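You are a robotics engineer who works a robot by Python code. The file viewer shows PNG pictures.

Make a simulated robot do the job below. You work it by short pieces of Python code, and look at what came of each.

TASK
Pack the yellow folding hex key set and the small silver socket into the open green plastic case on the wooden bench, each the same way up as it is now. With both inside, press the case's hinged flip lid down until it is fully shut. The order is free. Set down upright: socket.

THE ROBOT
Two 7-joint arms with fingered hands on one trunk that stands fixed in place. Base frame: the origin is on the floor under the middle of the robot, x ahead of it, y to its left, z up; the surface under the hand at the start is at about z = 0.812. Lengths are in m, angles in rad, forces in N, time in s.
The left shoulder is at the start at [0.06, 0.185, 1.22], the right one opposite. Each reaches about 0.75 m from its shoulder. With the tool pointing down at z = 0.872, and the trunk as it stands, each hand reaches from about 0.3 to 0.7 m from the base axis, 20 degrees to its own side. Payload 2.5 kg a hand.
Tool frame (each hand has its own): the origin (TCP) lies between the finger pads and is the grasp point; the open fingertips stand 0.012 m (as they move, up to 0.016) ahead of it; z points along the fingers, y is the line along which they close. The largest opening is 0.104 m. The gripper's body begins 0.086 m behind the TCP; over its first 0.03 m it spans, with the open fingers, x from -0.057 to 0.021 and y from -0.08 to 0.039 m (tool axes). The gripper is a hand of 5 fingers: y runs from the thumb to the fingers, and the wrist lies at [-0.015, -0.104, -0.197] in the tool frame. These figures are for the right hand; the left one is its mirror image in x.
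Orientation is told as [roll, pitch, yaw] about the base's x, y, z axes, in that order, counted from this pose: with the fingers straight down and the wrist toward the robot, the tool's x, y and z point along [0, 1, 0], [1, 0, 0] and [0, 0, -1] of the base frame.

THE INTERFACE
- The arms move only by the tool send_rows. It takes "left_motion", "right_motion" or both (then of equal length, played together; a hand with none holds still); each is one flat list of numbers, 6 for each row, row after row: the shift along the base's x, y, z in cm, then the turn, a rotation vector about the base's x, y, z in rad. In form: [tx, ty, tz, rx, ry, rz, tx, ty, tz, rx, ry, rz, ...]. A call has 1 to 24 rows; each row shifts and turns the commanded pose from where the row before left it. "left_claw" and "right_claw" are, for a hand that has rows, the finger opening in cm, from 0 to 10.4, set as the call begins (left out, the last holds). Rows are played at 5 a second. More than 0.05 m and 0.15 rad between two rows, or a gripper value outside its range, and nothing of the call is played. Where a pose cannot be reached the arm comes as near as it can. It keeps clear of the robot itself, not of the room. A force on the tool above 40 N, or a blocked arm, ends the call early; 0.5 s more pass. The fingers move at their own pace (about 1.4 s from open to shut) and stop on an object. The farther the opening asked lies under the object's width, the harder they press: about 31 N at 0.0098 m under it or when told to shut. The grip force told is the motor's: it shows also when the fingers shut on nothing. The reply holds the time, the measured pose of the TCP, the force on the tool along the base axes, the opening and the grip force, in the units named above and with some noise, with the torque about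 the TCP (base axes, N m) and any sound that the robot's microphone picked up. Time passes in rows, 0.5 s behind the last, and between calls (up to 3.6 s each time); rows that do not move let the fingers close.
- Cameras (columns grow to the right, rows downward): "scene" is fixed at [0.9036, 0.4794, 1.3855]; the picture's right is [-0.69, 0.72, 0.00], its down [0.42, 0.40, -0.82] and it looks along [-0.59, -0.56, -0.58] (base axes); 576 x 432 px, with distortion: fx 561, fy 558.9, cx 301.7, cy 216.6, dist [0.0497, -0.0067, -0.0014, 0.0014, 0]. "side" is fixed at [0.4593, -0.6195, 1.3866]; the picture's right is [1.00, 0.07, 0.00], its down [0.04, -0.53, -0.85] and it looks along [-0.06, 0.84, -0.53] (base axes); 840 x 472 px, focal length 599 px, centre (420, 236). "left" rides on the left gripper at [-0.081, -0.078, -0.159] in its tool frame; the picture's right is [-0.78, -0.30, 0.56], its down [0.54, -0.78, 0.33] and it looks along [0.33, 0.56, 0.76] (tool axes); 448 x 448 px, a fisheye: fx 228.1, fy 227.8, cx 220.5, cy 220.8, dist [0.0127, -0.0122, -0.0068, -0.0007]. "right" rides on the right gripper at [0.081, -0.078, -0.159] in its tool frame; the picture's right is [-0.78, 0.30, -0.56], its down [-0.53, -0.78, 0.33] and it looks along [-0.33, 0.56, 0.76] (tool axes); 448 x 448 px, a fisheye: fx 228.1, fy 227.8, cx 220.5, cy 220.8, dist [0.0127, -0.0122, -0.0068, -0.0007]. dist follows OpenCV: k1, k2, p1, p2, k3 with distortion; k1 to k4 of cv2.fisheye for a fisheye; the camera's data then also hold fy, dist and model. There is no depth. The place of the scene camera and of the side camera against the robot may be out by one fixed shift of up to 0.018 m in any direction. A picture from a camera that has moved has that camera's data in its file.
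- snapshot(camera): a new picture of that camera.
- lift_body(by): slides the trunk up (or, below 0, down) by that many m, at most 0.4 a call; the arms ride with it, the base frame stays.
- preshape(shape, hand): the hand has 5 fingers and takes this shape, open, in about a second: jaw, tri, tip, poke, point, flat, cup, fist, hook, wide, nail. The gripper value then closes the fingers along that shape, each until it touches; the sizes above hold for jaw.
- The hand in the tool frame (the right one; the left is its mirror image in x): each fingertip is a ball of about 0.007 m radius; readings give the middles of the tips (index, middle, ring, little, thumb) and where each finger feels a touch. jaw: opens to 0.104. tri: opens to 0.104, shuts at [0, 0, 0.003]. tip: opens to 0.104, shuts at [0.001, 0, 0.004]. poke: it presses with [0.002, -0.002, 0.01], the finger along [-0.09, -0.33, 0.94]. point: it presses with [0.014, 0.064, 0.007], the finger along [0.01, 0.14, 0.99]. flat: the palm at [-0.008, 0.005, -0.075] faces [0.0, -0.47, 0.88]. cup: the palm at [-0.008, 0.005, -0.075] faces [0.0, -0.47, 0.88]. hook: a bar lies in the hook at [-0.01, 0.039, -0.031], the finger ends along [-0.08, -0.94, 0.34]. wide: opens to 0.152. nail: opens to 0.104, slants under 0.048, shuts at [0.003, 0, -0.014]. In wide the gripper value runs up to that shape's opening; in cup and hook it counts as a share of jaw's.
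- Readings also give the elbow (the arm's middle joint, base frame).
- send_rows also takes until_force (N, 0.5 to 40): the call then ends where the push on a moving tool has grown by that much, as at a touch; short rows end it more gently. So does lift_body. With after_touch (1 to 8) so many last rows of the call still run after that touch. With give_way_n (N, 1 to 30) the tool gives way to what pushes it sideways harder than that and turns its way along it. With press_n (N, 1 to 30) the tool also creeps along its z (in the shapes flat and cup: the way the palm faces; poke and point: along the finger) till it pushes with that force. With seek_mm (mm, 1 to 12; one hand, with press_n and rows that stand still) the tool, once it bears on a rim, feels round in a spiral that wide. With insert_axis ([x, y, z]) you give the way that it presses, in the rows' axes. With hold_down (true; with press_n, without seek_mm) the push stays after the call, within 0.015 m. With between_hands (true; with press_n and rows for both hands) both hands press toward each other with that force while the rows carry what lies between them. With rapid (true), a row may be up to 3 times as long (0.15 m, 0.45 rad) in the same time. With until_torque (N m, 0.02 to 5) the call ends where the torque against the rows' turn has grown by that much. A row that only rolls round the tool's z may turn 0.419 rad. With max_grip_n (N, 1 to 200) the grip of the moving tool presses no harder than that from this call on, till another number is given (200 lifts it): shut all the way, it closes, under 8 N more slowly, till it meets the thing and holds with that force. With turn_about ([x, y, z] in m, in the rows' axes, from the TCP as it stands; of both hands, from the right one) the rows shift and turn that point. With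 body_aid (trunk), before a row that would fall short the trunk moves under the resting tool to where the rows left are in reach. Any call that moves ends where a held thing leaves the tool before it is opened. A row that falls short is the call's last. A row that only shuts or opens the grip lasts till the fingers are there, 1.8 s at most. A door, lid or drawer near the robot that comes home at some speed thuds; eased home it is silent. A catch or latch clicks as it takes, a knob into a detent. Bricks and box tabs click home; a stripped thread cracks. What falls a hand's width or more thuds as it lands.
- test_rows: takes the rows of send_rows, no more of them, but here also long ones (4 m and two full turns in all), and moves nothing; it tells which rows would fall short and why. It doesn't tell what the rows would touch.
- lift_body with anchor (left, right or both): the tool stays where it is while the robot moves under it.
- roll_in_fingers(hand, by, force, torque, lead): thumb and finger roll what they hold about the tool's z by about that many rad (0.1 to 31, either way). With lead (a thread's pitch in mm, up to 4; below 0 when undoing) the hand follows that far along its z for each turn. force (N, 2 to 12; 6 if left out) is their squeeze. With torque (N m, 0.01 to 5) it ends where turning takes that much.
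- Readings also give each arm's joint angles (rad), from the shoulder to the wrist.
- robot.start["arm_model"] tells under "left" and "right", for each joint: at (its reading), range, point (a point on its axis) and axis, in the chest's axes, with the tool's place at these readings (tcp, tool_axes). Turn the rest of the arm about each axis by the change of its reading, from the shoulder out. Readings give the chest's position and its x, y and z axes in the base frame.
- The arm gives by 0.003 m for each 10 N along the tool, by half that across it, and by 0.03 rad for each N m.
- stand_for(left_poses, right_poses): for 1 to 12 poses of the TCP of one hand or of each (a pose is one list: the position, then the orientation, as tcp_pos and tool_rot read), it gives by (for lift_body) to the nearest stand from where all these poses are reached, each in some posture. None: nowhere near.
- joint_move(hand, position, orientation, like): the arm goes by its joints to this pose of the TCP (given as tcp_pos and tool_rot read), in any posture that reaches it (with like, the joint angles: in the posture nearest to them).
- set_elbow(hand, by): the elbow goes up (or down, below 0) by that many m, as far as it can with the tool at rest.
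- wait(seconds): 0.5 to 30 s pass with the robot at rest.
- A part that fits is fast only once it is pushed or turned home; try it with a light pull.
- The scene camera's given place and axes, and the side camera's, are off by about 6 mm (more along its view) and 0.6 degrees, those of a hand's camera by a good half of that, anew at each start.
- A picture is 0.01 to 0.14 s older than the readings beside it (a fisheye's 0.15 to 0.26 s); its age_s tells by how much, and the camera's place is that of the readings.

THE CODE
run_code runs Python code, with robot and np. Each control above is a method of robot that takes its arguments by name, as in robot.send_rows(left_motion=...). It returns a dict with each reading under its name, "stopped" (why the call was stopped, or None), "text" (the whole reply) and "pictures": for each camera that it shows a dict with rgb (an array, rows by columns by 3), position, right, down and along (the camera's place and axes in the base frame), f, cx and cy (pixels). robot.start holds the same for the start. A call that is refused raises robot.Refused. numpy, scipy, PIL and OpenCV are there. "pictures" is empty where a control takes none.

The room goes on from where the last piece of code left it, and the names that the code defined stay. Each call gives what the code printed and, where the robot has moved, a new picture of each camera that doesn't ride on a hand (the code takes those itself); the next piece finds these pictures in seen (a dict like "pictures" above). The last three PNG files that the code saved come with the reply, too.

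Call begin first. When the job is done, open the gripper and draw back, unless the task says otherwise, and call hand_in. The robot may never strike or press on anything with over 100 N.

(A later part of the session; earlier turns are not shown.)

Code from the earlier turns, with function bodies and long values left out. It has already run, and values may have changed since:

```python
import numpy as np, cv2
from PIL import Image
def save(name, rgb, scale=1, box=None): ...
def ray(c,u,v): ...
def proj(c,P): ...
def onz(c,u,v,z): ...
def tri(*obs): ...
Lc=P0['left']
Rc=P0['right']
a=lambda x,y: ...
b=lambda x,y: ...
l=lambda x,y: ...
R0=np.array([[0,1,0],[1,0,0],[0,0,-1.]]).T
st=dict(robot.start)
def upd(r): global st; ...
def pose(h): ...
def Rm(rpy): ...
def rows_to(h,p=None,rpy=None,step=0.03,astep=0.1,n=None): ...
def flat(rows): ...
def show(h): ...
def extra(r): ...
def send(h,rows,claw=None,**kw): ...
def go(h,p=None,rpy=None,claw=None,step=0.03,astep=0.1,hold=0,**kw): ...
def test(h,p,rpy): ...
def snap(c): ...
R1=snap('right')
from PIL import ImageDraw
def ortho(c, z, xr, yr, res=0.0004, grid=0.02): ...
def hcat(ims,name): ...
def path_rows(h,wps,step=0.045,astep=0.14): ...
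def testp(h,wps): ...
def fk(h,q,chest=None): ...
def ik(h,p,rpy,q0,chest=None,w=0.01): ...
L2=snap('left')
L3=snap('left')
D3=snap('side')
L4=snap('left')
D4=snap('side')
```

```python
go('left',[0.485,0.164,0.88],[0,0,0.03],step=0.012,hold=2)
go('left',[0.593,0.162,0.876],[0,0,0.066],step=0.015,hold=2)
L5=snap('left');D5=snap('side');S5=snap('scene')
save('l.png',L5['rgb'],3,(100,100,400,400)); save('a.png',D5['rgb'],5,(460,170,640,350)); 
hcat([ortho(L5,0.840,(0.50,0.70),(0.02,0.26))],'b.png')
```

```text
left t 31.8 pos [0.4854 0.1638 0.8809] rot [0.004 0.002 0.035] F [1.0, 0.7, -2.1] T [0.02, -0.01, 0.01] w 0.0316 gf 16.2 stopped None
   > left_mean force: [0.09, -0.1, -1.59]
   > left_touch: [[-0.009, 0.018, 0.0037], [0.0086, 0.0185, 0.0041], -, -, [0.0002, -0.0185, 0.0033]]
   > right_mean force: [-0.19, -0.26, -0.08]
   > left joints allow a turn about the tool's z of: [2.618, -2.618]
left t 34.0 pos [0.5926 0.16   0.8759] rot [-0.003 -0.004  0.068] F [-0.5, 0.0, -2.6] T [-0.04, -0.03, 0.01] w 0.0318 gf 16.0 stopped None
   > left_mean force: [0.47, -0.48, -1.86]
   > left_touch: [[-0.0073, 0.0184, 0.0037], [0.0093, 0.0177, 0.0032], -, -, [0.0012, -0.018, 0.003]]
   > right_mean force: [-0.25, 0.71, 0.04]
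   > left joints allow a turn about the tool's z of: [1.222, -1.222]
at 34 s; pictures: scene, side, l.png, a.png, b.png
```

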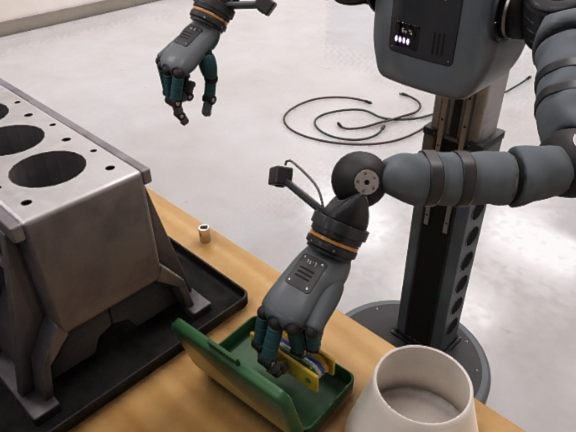

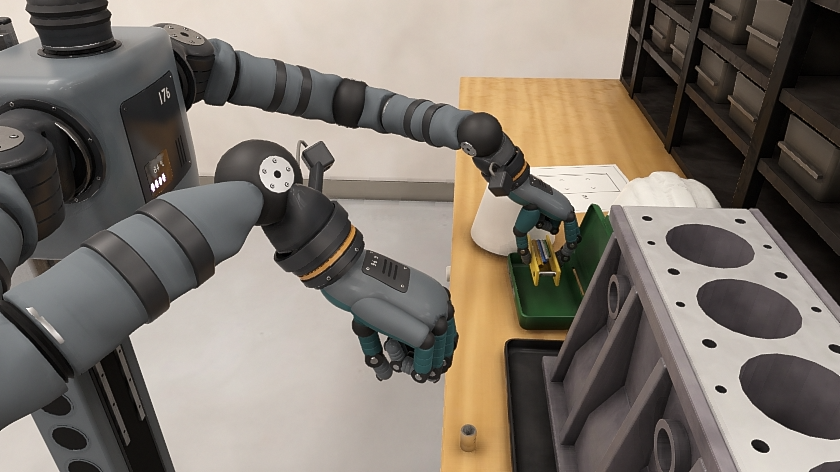

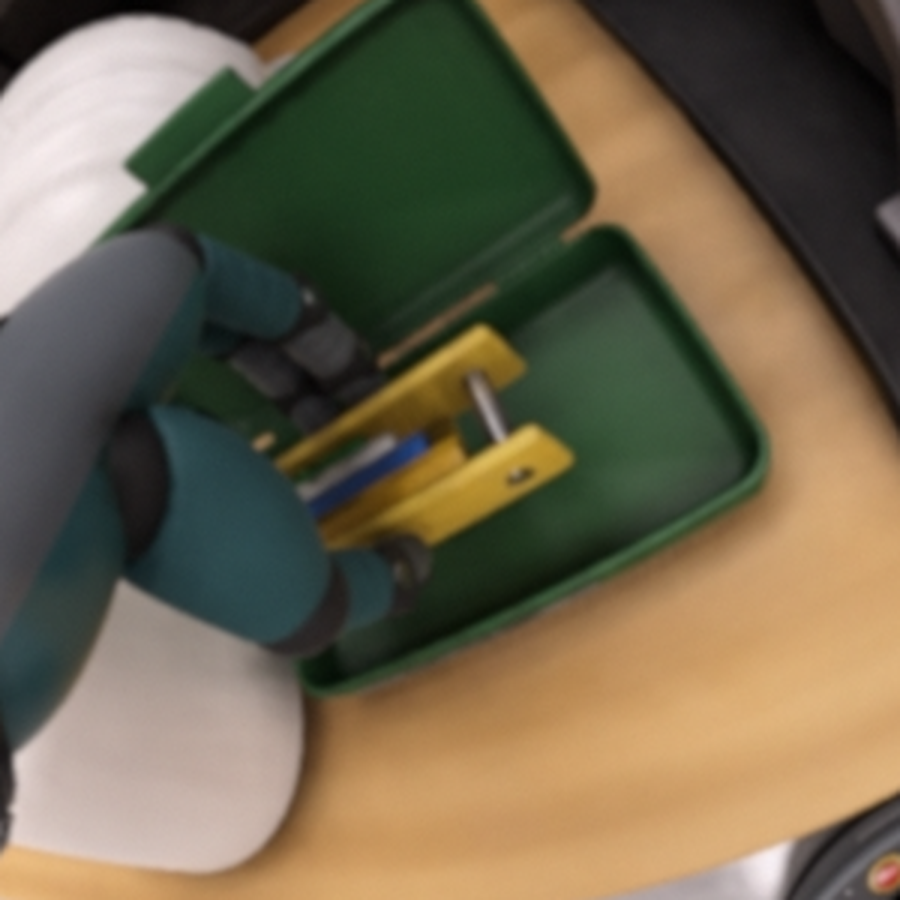

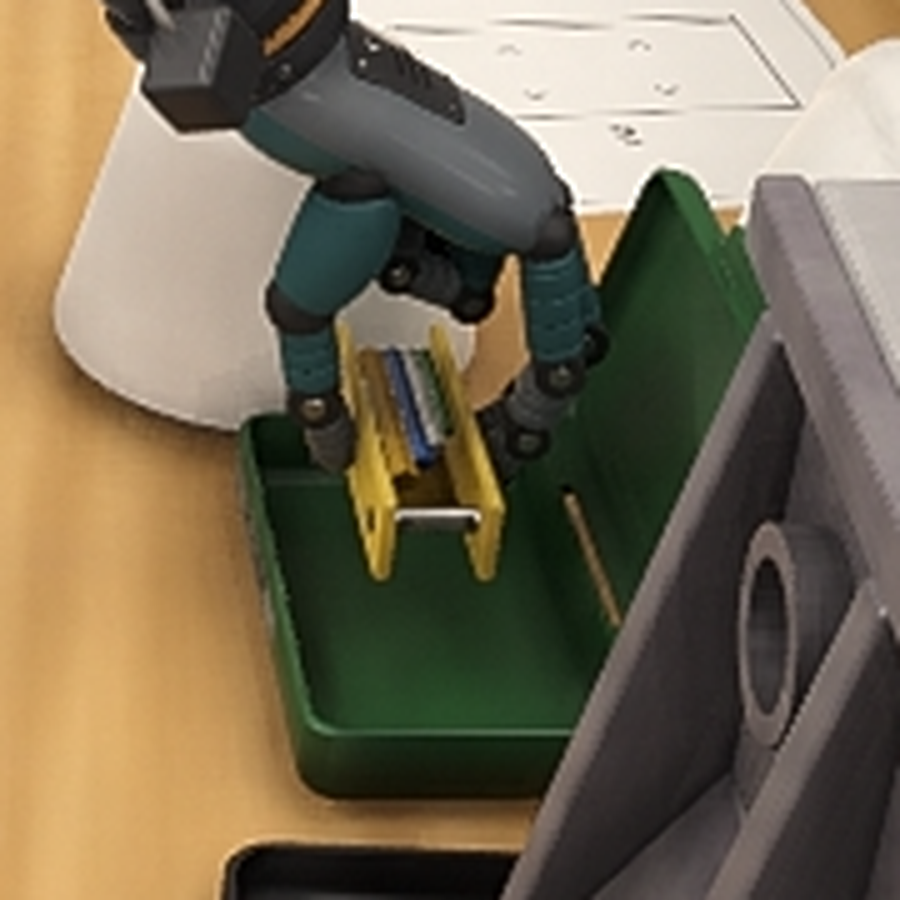

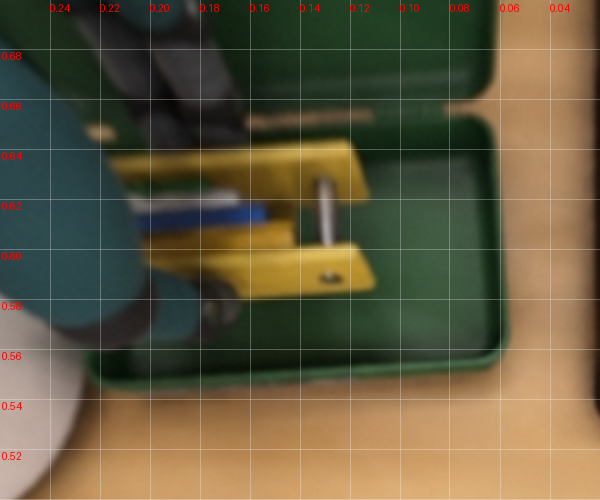

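```python
r=send('left',[[0,0.025,-0.6,0,0,0]]*6,until_force=2.5)
if not r['stopped']:
    r=send('left',[[0,0,-0.15,0,0,0]]*10,until_force=2.0)
r=upd(robot.wait(seconds=0.6)); show('left'); extra(r)
L5=snap('left');D5=snap('side');S5=snap('scene')
save('l.png',L5['rgb'],3,(100,100,400,400)); save('a.png',D5['rgb'],5,(460,170,640,350)); save('b.png',S5['rgb'],4,(160,260,400,432))
```

```text
left t 35.9 pos [0.5936 0.1629 0.8398] rot [-0.003 -0.004  0.068] F [0.9, -0.1, -1.7] T [0.01, -0.02, -0.02] w 0.0318 gf 15.9 stopped None
   > left_touch: [[-0.0088, 0.0181, 0.004], [0.0091, 0.0179, 0.0037], -, -, [0.0011, -0.0183, 0.0028]]
   > left joints allow a turn about the tool's z of: [1.222, -1.222]
left t 37.6 pos [0.5924 0.1622 0.8335] rot [-0.003 -0.004  0.068] F [-0.5, 0.4, -0.6] T [0.02, 0.0, -0.01] w 0.0319 gf 16.3 stopped stopped in row 6 (left hand): the force on the tool changed by as much as was asked; the commanded pose now lies on the row's line, as far along as the tool got
   > left_touch: [[-0.0077, 0.0176, 0.0044], [0.0094, 0.0171, 0.0032], -, -, [0.0006, -0.0179, 0.0031]]
   > left joints allow a turn about the tool's z of: [1.047, -1.222]
   > stopped in row 6 (left hand): the force on the tool changed by as much as was asked; the commanded pose now lies on the row's line, as far along as the tool got
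left t 38.2 pos [0.5924 0.1622 0.8335] rot [-0.003 -0.004  0.068] F [0.1, -0.7, -0.7] T [0.02, -0.04, -0.03] w 0.0319 gf 16.7 stopped None
   > left_mean force: [0.01, -0.24, -0.77]
   > left_touch: [[-0.0074, 0.0179, 0.0032], [0.0092, 0.017, 0.0025], -, -, [0.0005, -0.0178, 0.0023]]
   > right_mean force: [-0.04, 0.33, 0.1]
at 38 s; pictures: scene, side, l.png, a.png, b.png
```

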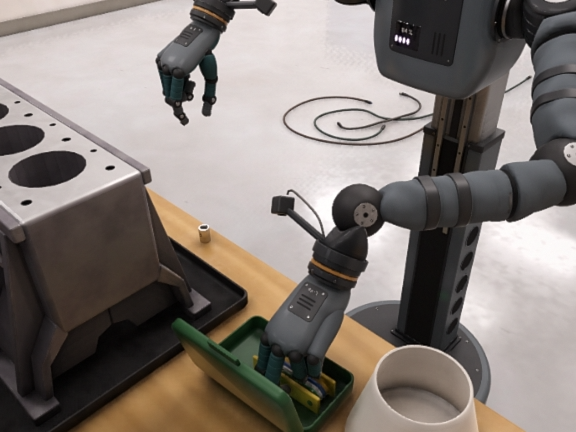

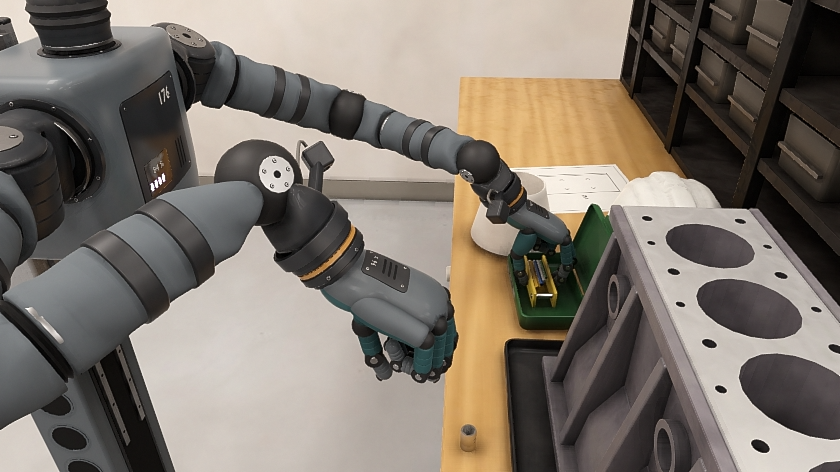

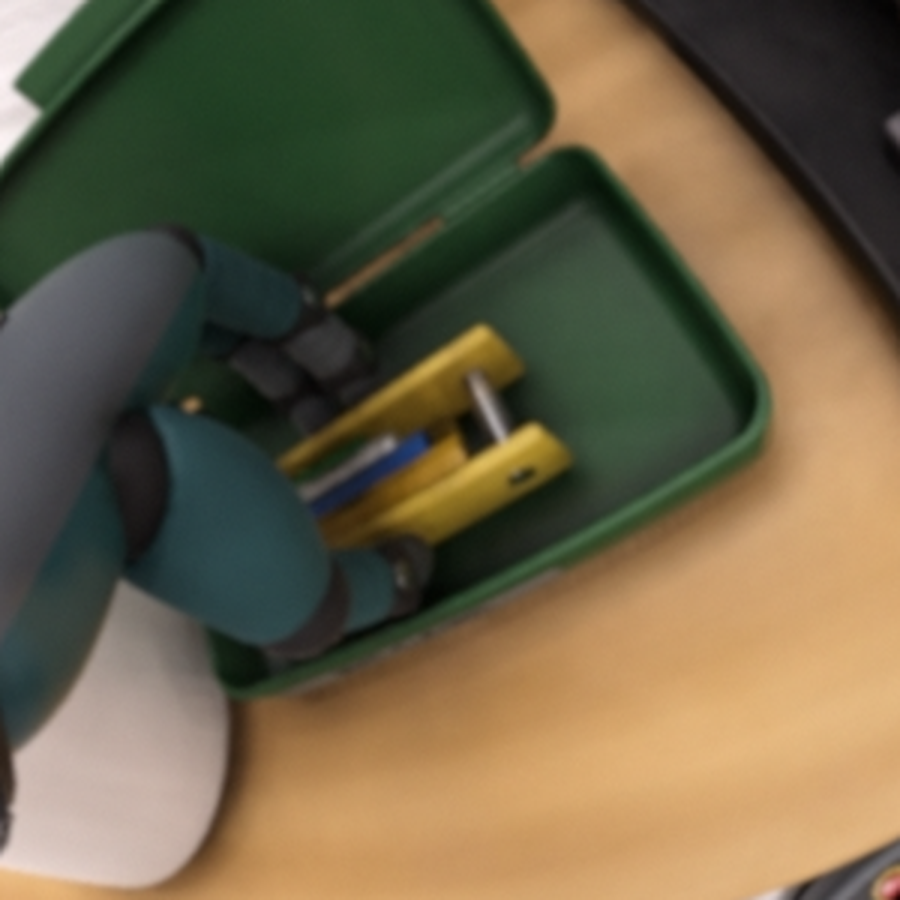

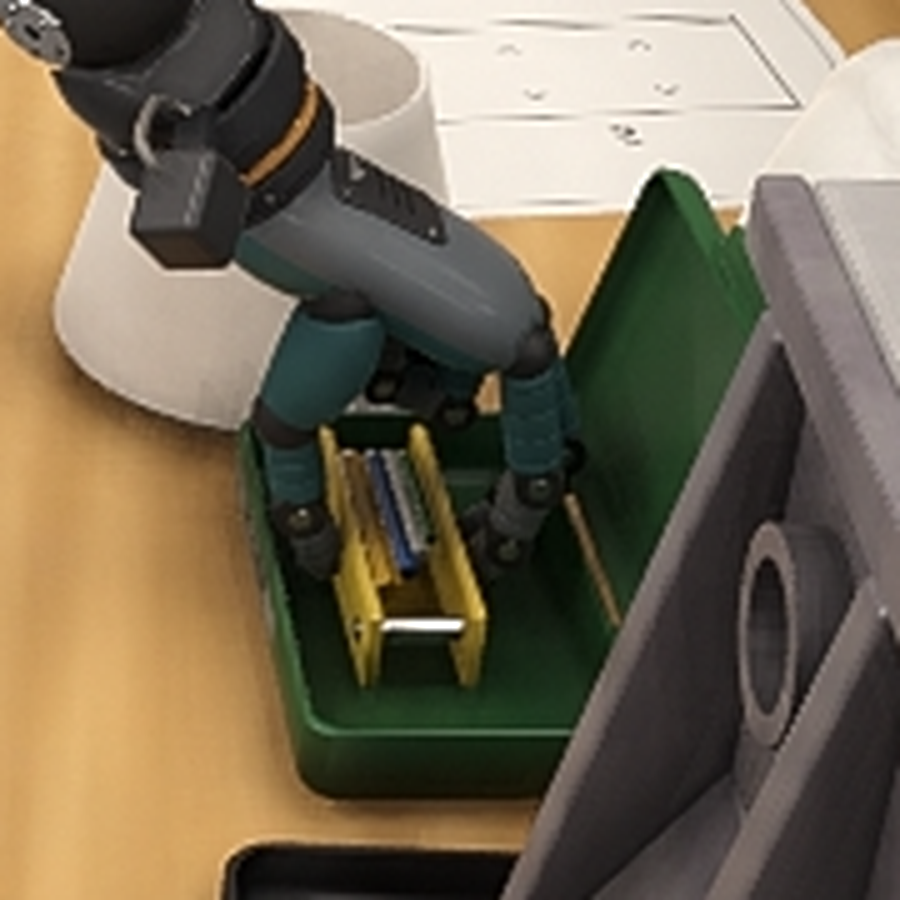

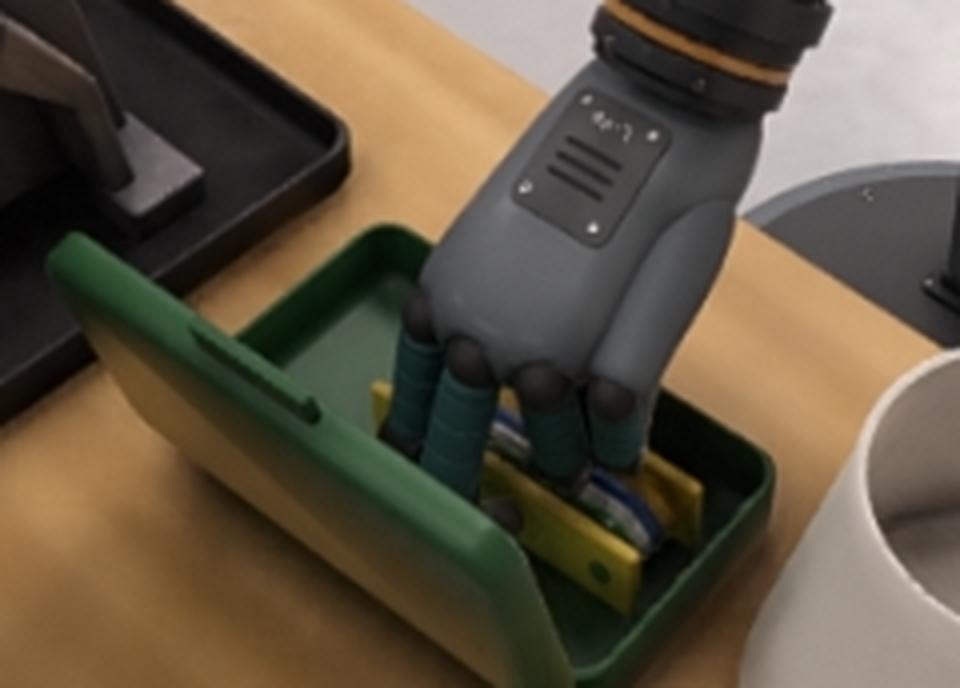

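```python
r=send('left',[[0.05,0,-0.05,0,0,0],[0]*6,[0]*6])
r=send('left',[[0]*6]*5,claw=4.3)
r=send('left',[[0,0,0.6,0,0,0]]*6+[[0,0,1.5,0,0,0]]*3+[[0]*6]*2)
L6=snap('left');D5=snap('side');S5=snap('scene')
save('l.png',L6['rgb'],3,(100,100,400,400)); save('a.png',D5['rgb'],5,(460,170,640,350)); save('b.png',S5['rgb'],4,(160,260,400,432))
```

```text
left t 38.9 pos [0.5929 0.1626 0.8335] rot [-0.003 -0.001  0.069] F [0.5, -0.1, -1.3] T [0.02, -0.03, 0.02] w 0.0319 gf 15.4 stopped None
   > left_mean force: [-0.18, -0.29, -0.86]
   > left_touch: [[-0.0082, 0.0181, 0.0043], [0.0086, 0.0179, 0.003], -, -, [-0.0005, -0.0182, 0.0032]]
   > right_mean force: [0.17, -0.21, 0.27]
   > left joints allow a turn about the tool's z of: [1.047, -1.222]
left t 41.2 pos [0.5933 0.164  0.8329] rot [-0.003 -0.001  0.069] F [1.7, 0.3, -1.0] T [-0.02, -0.02, 0.03] w 0.0431 gf 0.2 stopped None
   > left_mean force: [0.15, 0.24, -0.09]
   > left_touch: [-, -, -, -, [0.0001, -0.0417, -0.0069]]
   > right_mean force: [-0.28, 0.08, -0.13]
   > left joints allow a turn about the tool's z of: [1.047, -1.222]
left t 43.5 pos [0.5922 0.1621 0.9152] rot [-0.003 -0.001  0.069] F [0.3, 0.4, 0.7] T [-0.03, 0.02, 0.01] w 0.0433 gf 0.1 stopped None
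   > left_mean force: [-0.23, -0.32, 0.2]
   > right_mean force: [0.47, 0.04, 0.15]
   > left joints allow a turn about the tool's z of: [1.222, -1.396]
at 44 s; pictures: scene, side, l.png, a.png, b.png
```

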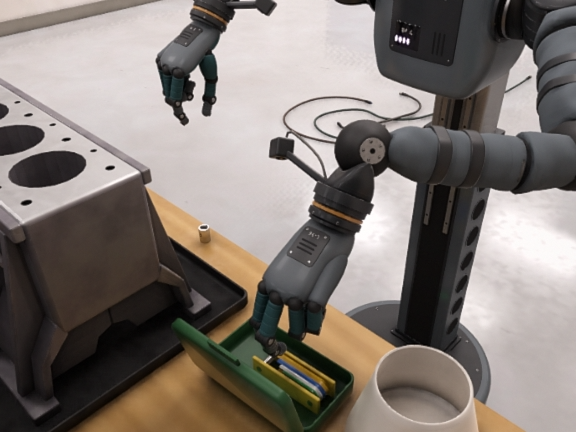

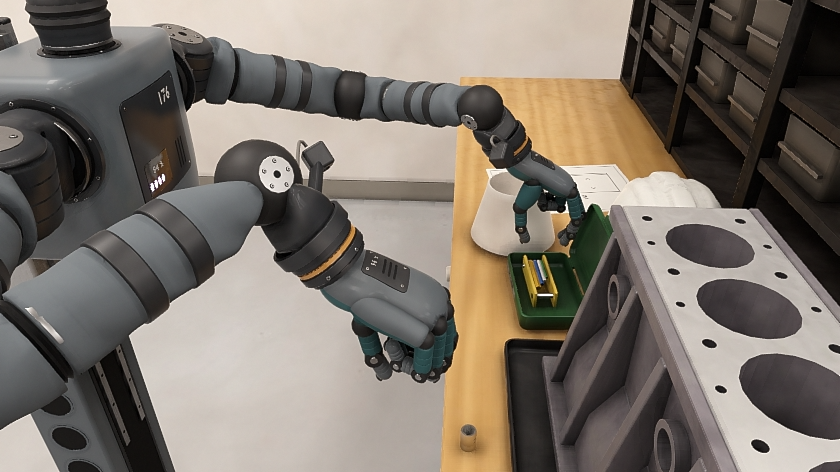

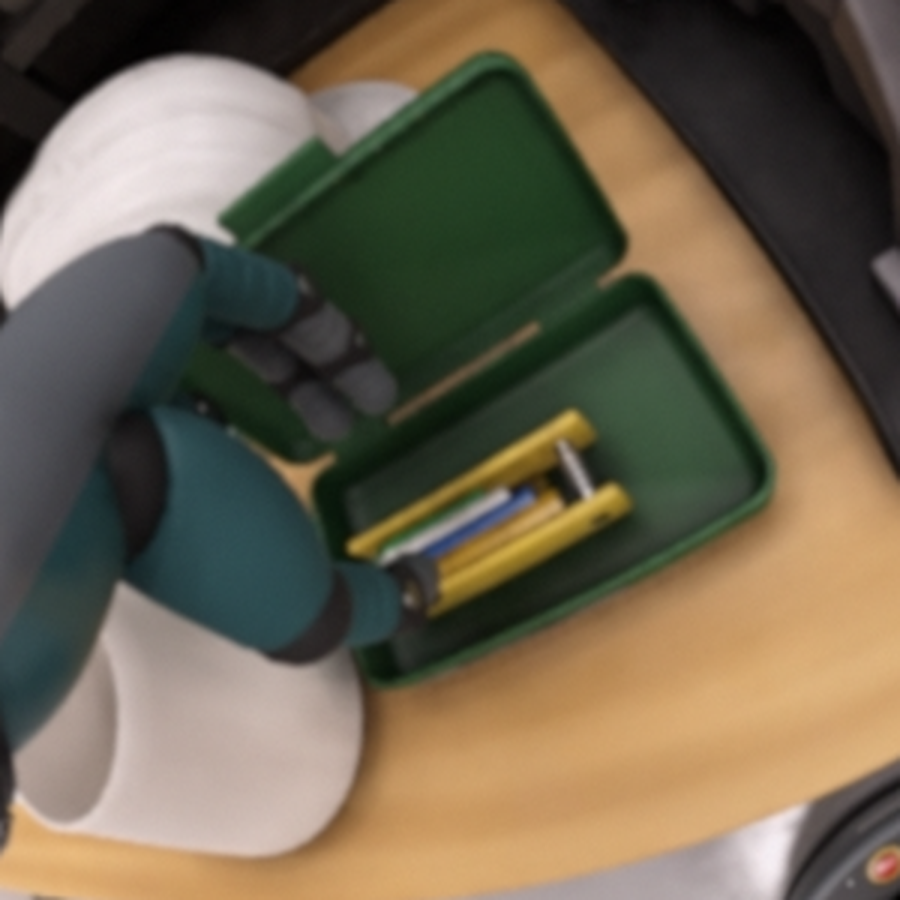

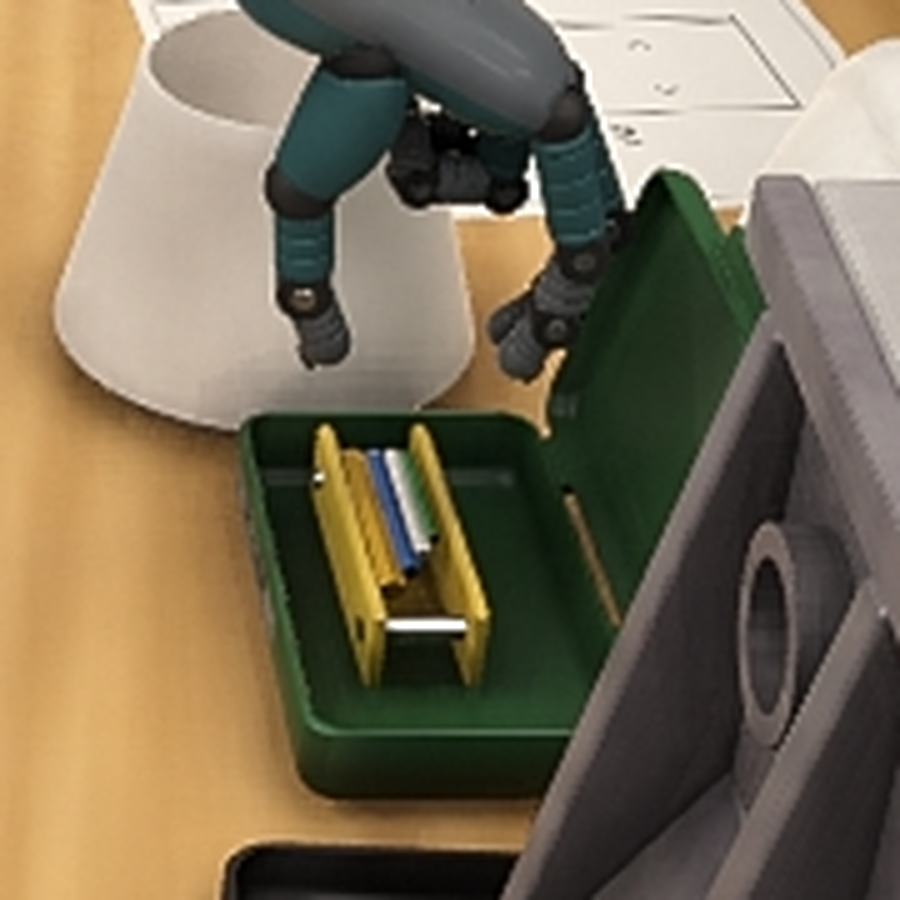

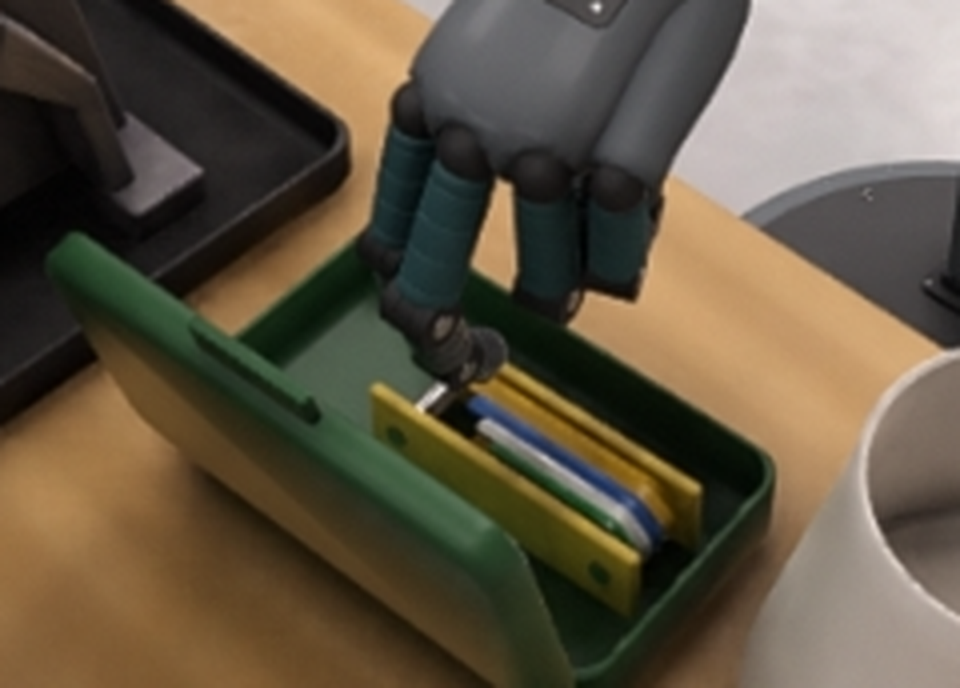

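```python
go('left',[0.56,0.162,0.99],[0,0,0.0])
go('left',[0.42,0.33,1.02],[0,0,0.0],hold=1)
print(tri((R1,295/2-.5,484/2-.5),(Rc,336/2-.5,615/2-.5),(Lc,840/2-.5,322/2-.5)))
go('right',[0.47,-0.155,0.93],[0,0,0],hold=2)
R2=snap('right')
go('right',[0.478,-0.155,0.87],[0,0,0],hold=2,step=0.02,claw=3.4)
R3=snap('right');D6=snap('side')
hcat([ortho(c,0.837,(0.44,0.52),(-0.195,-0.115),res=0.0002,grid=0.01) for c in (R1,R2,R3)],'a.png')
save('r.png',R3['rgb'],2)
```

```text
left t 44.7 pos [0.5622 0.1626 0.9888] rot [ 0.003  0.002 -0.004] F [0.1, 0.1, 0.5] T [0.0, 0.02, -0.03] w 0.0433 gf 0.0 stopped None
   > left joints allow a turn about the tool's z of: [1.571, -1.745]
left t 46.9 pos [0.4192 0.3303 1.0208] rot [-0.003 -0.005  0.004] F [1.1, 0.2, -0.5] T [0.0, 0.02, 0.01] w 0.0433 gf 0.0 stopped None
   > left joints allow a turn about the tool's z of: [3.142, -2.793]
(array([ 0.477 , -0.1483,  0.8482]), [np.float64(0.001911767065160187), np.float64(0.00275414695353867), np.float64(0.001876946775380017)])
right t 49.0 pos [ 0.4699 -0.1562  0.9297] rot [ 0.001 -0.002 -0.002] F [0.6, 0.6, -0.1] T [0.02, -0.02, -0.01] w 0.0295 gf 0.1 stopped None
   > left_mean force: [0.07, -0.15, 0.12]
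   > right_mean force: [0.37, 0.18, -0.16]
   > right joints allow a turn about the tool's z of: [5.411, -0.698]
right t 50.3 pos [ 0.4776 -0.1539  0.8708] rot [ 0.001 -0.002 -0.001] F [-0.5, 1.3, 1.1] T [-0.04, 0.02, -0.02] w 0.0345 gf 0.0 stopped None
   > left_mean force: [-0.01, 0.12, -0.26]
   > right_mean force: [-0.27, 0.02, -0.3]
   > right joints allow a turn about the tool's z of: [2.793, -0.698]
at 50 s; pictures: scene, side, a.png, r.png
```

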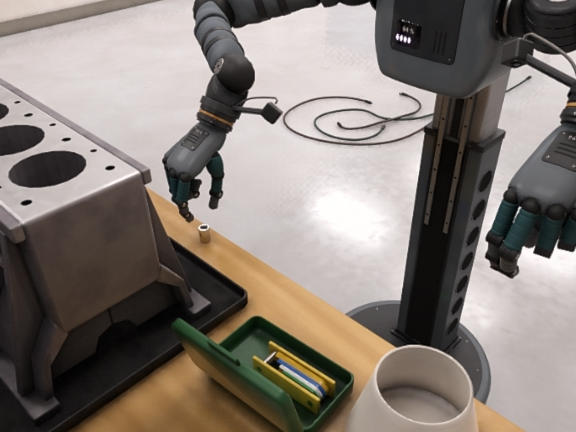

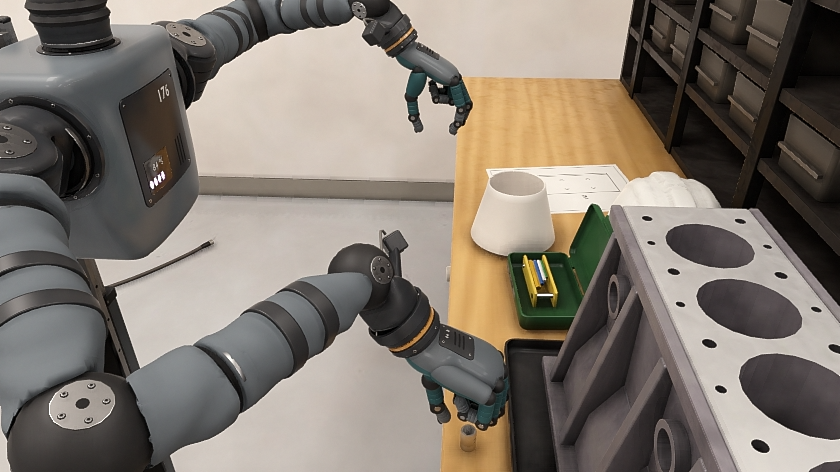

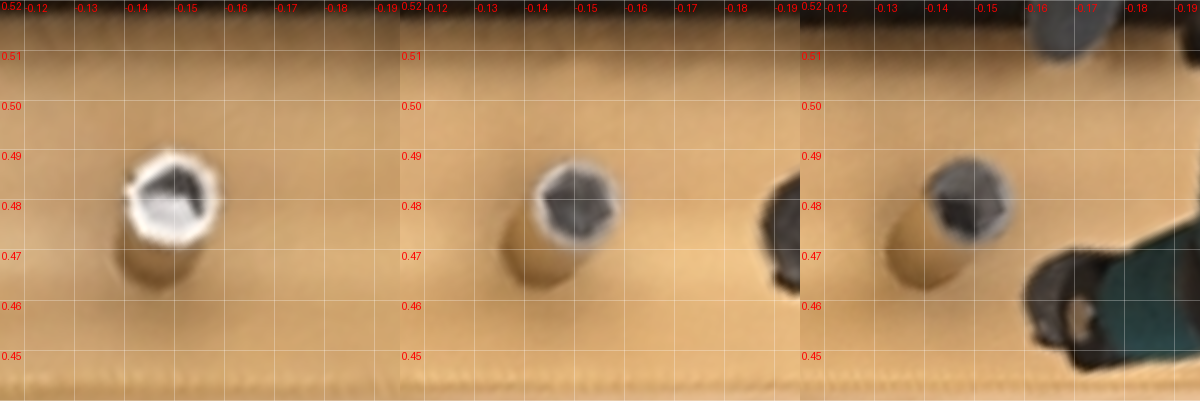

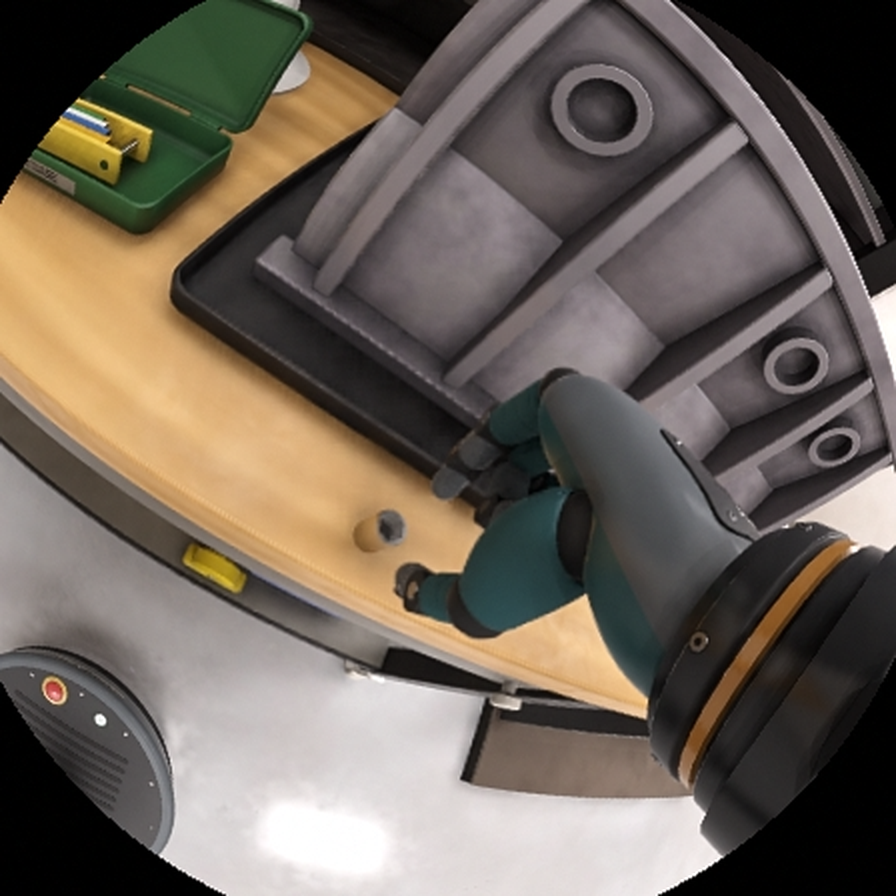

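```python
def tips(h):
    p,rpy=pose(h); Rt=Rm(rpy).as_matrix()@R0
    return p+np.array(st[h+'_fingertips'])@Rt.T
def mark(c,pts,box,scale,name=None,rad=0.007):
    im=Image.fromarray(c['rgb']).crop(box); im=im.resize((im.width*scale,im.height*scale),Image.LANCZOS); d=ImageDraw.Draw(im)
    for P in pts:
        u,v=proj(c,P); rr=rad*c['f']/np.linalg.norm(P-c['position'])*scale
        u=(u+.5-box[0])*scale; v=(v+.5-box[1])*scale
        d.ellipse([u-rr,v-rr,u+rr,v+rr],outline=(255,0,0)); d.ellipse([u-1,v-1,u+1,v+1],fill=(255,0,0))
    if name: im.save(name)
    return im
go('right',[0.480,-0.1495,0.858],[0,0,0],hold=2,step=0.02)
go('right',[0.480,-0.1495,0.832],[0,0,0],step=0.006,until_force=2.5)
send('right',[[0]*6]*2)
R4=snap('right');D6=snap('side');S6=snap('scene')
T=tips('right');print(T)
mark(R4,[T[0],T[4],np.array([0.48,-0.1495,0.837])],(170,215,270,315),8,'r.png')
save('a.png',D6['rgb'],6,(400,360,540,472)); save('b.png',S6['rgb'],8,(160,180,260,270))
```

```text
right t 51.0 pos [ 0.4796 -0.1504  0.8572] rot [ 0.001 -0.002 -0.001] F [0.1, 0.0, 0.3] T [0.01, 0.02, -0.01] w 0.0345 gf 0.1 stopped None
   > left_mean force: [0.05, 0.03, 0.23]
   > right_mean force: [-0.03, -0.31, -0.47]
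   > right joints allow a turn about the tool's z of: [2.618, -0.698]
right t 52.4 pos [ 0.4795 -0.1503  0.8317] rot [ 0.001 -0.004 -0.002] F [0.7, -0.7, 0.5] T [0.02, 0.0, -0.03] w 0.0345 gf 0.1 stopped None
   > right joints allow a turn about the tool's z of: [2.443, -0.698]
right t 52.9 pos [ 0.4792 -0.15    0.8317] rot [ 0.001 -0.002 -0.001] F [-0.4, 0.1, -0.6] T [-0.05, -0.04, 0.0] w 0.0345 gf 0.0 stopped None
   > left_mean force: [0.1, -0.02, -0.38]
   > right_mean force: [-0.12, 0.08, -0.1]
   > right joints allow a turn about the tool's z of: [2.443, -0.698]
[[ 0.5034 -0.1502  0.8274]
 [ 0.476  -0.1591  0.879 ]
 [ 0.4729 -0.1754  0.8874]
 [ 0.4715 -0.1878  0.8933]
 [ 0.4544 -0.1503  0.8287]]
at 53 s; pictures: scene, side, r.png, a.png, b.png
```

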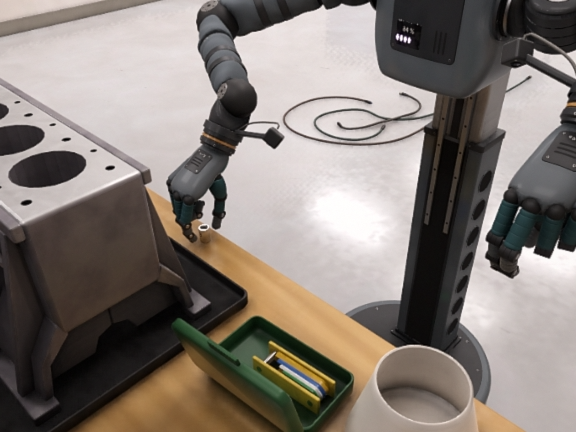

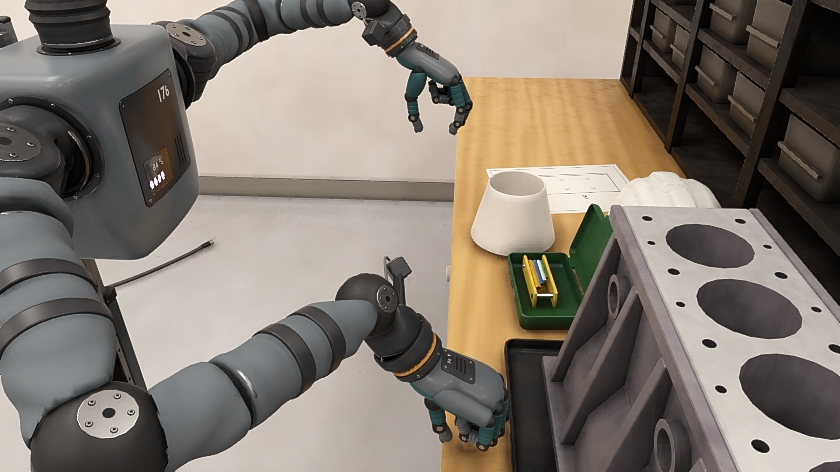

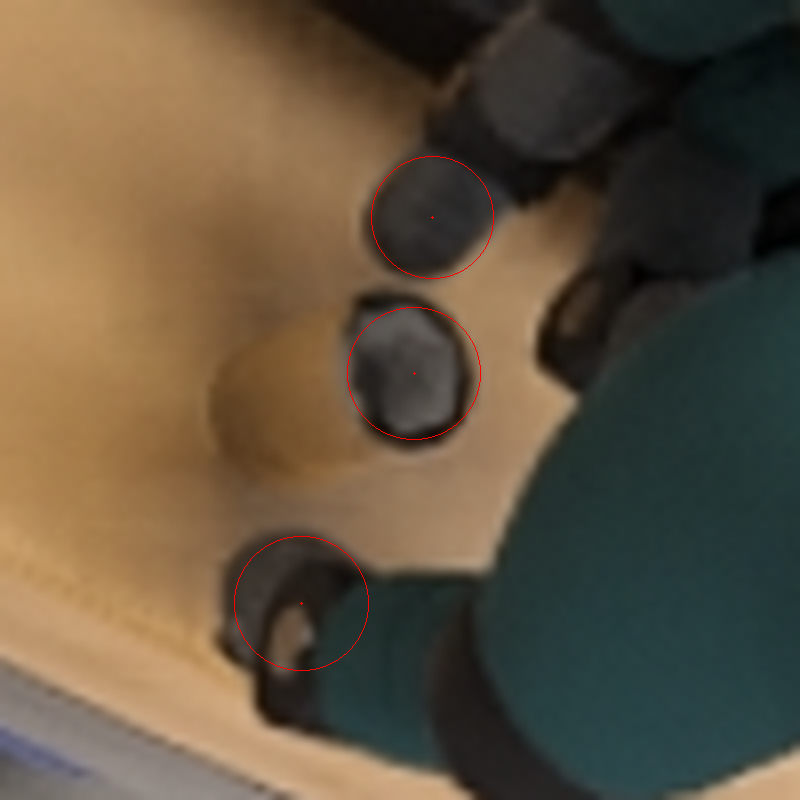

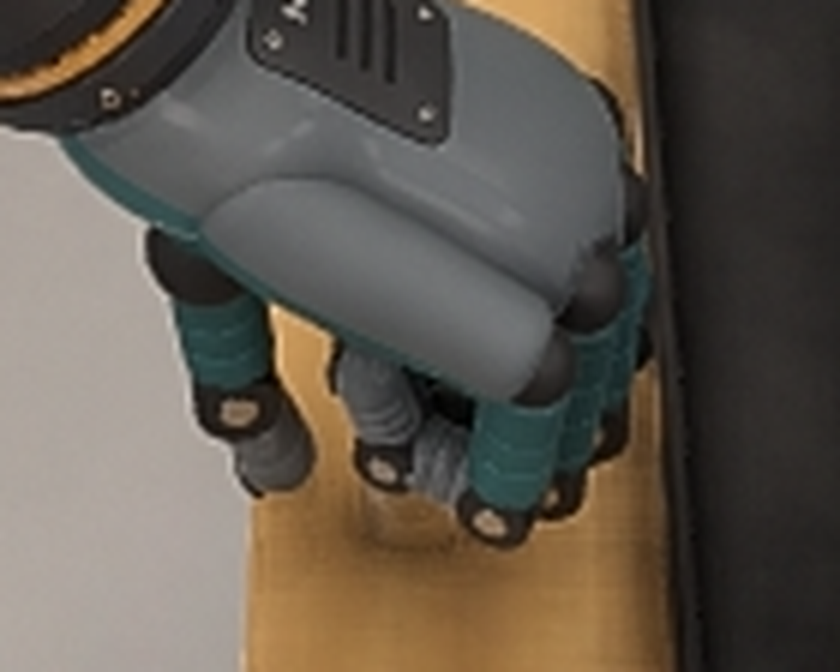

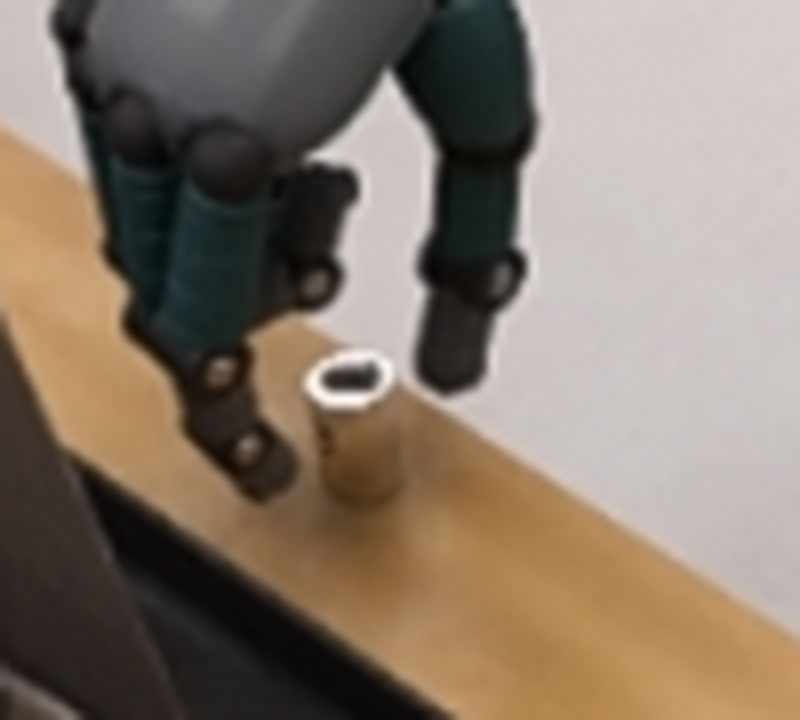

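```python
send('right',[[0.07,0.06,0,0,0,0],[0]*6])
send('right',[[0]*6]*9,claw=0.0,max_grip_n=6)
R5=snap('right')
pg=pose('right')[0]
send('right',[[0,0,0.4,0,0,0]]*5+[[0]*6]*3)
R6=snap('right');D6=snap('side');S6=snap('scene')
T=tips('right');print(T)
hcat([mark(R5,[],(170,215,270,315),6),mark(R6,[T[0],T[4]],(170,215,270,315),6)],'r.png')
save('b.png',S6['rgb'],8,(160,180,260,270))
```

```text
right t 53.4 pos [ 0.4809 -0.1474  0.8317] rot [ 0.001 -0.002 -0.001] F [-0.3, 0.3, -1.3] T [-0.01, 0.01, -0.03] w 0.0345 gf 0.0 stopped None
   > right joints allow a turn about the tool's z of: [2.443, -0.698]
right t 56.4 pos [ 0.481  -0.1475  0.8319] rot [ 0.001 -0.002 -0.001] F [0.4, 0.0, 0.1] T [-0.02, 0.01, -0.04] w 0.0148 gf 5.8 stopped None
   > left_mean force: [-0.07, 0.14, -0.04]
   > right_mean force: [-0.01, -0.05, 0.21]
   > right_touch: [[0.0004, 0.0106, 0.0036], -, -, -, [0.0005, -0.0071, 0.0036]]
   > right joints allow a turn about the tool's z of: [2.443, -0.698]
right t 58.1 pos [ 0.4814 -0.1489  0.853 ] rot [-0.004  0.008  0.   ] F [-0.7, -0.3, -0.2] T [0.02, 0.02, 0.0] w 0.0148 gf 5.3 stopped None
   > left_mean force: [0.13, -0.09, 0.22]
   > right_mean force: [0.18, 0.12, -0.28]
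   > right_touch: [[0.0006, 0.0094, 0.0033], -, -, -, [-0.0005, -0.0081, 0.0029]]
   > right joints allow a turn about the tool's z of: [2.618, -0.698]
[[ 0.4957 -0.1476  0.8493]
 [ 0.4801 -0.1573  0.9113]
 [ 0.4777 -0.1737  0.9197]
 [ 0.4761 -0.1855  0.9232]
 [ 0.4676 -0.1482  0.85  ]]
at 58 s; pictures: scene, side, r.png, b.png
```

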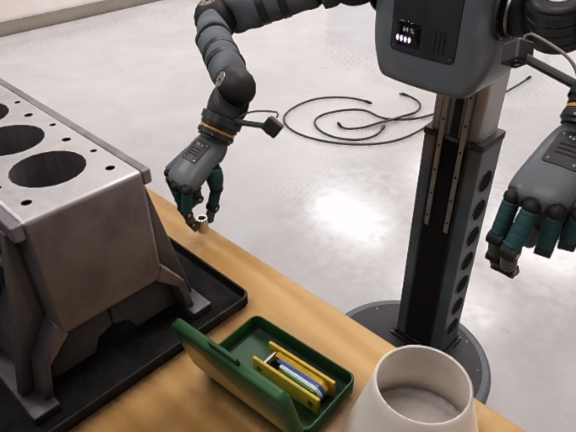

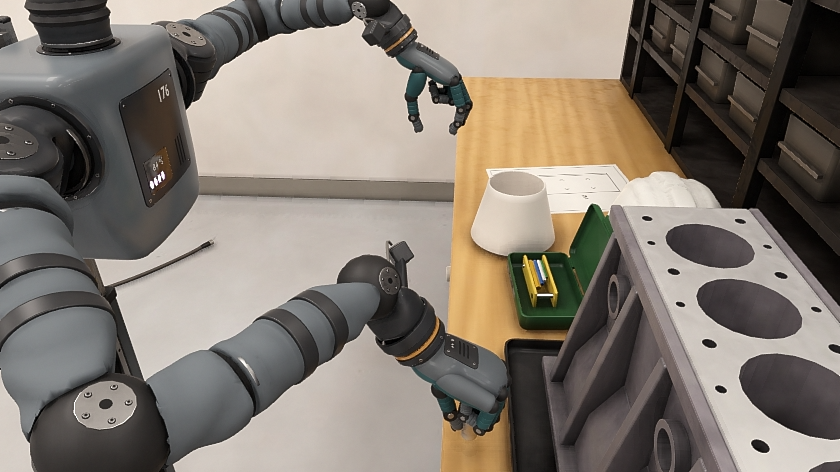

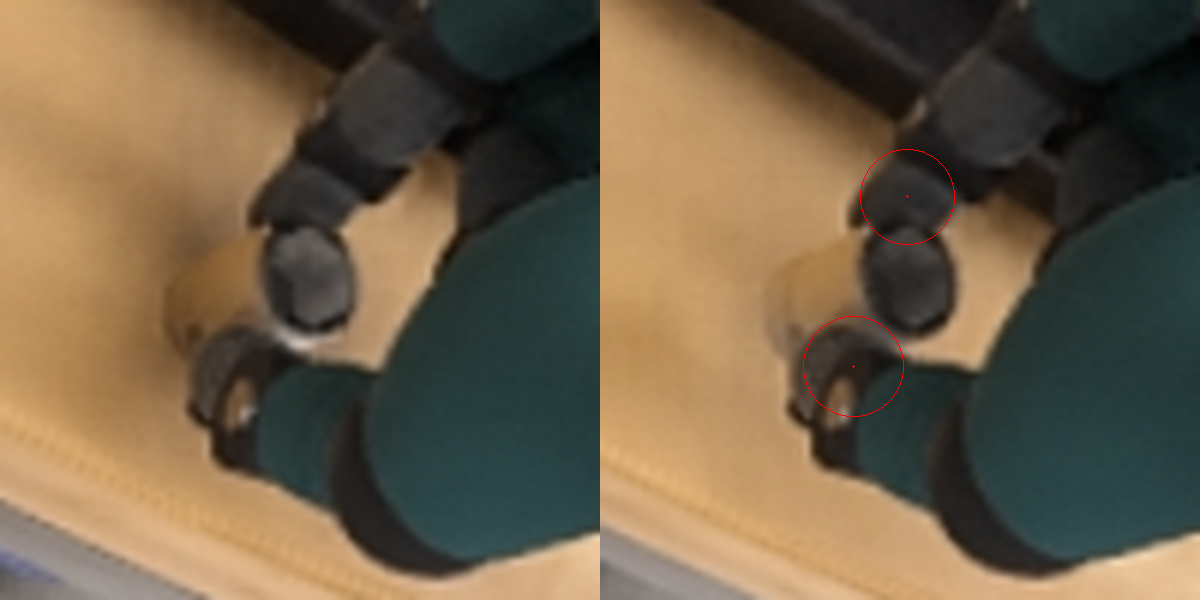

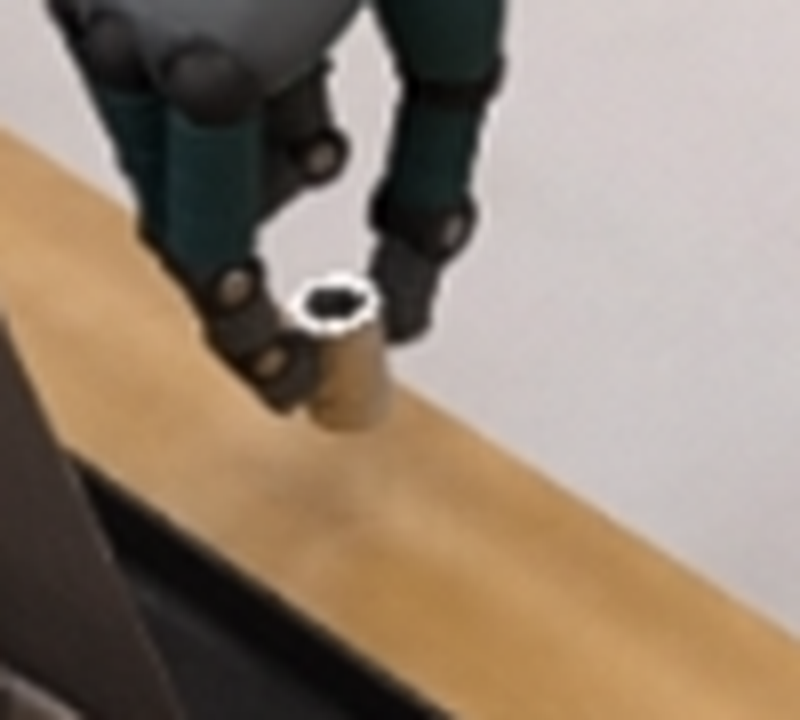

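```python
testp('right',[([0.48,-0.149,0.885],[0,0,0]),([0.48,0.087,0.885],[0,0,0.066]),([0.60,0.087,0.885],[0,0,0.066]),([0.6,0.087,0.832],[0,0,0.066])])
hcat([ortho(L6,0.840,(0.53,0.68),(0.04,0.24),res=0.0003,grid=0.01)],'b.png')
```

```text
every row is in reach
right fingertips at the last pose, as now bent (base frame): [[0.613, 0.09, 0.828], [0.598, 0.079, 0.889], [0.597, 0.062, 0.897], [0.596, 0.05, 0.901], [0.585, 0.087, 0.828]]
at 58 s; pictures: scene, side, b.png
```

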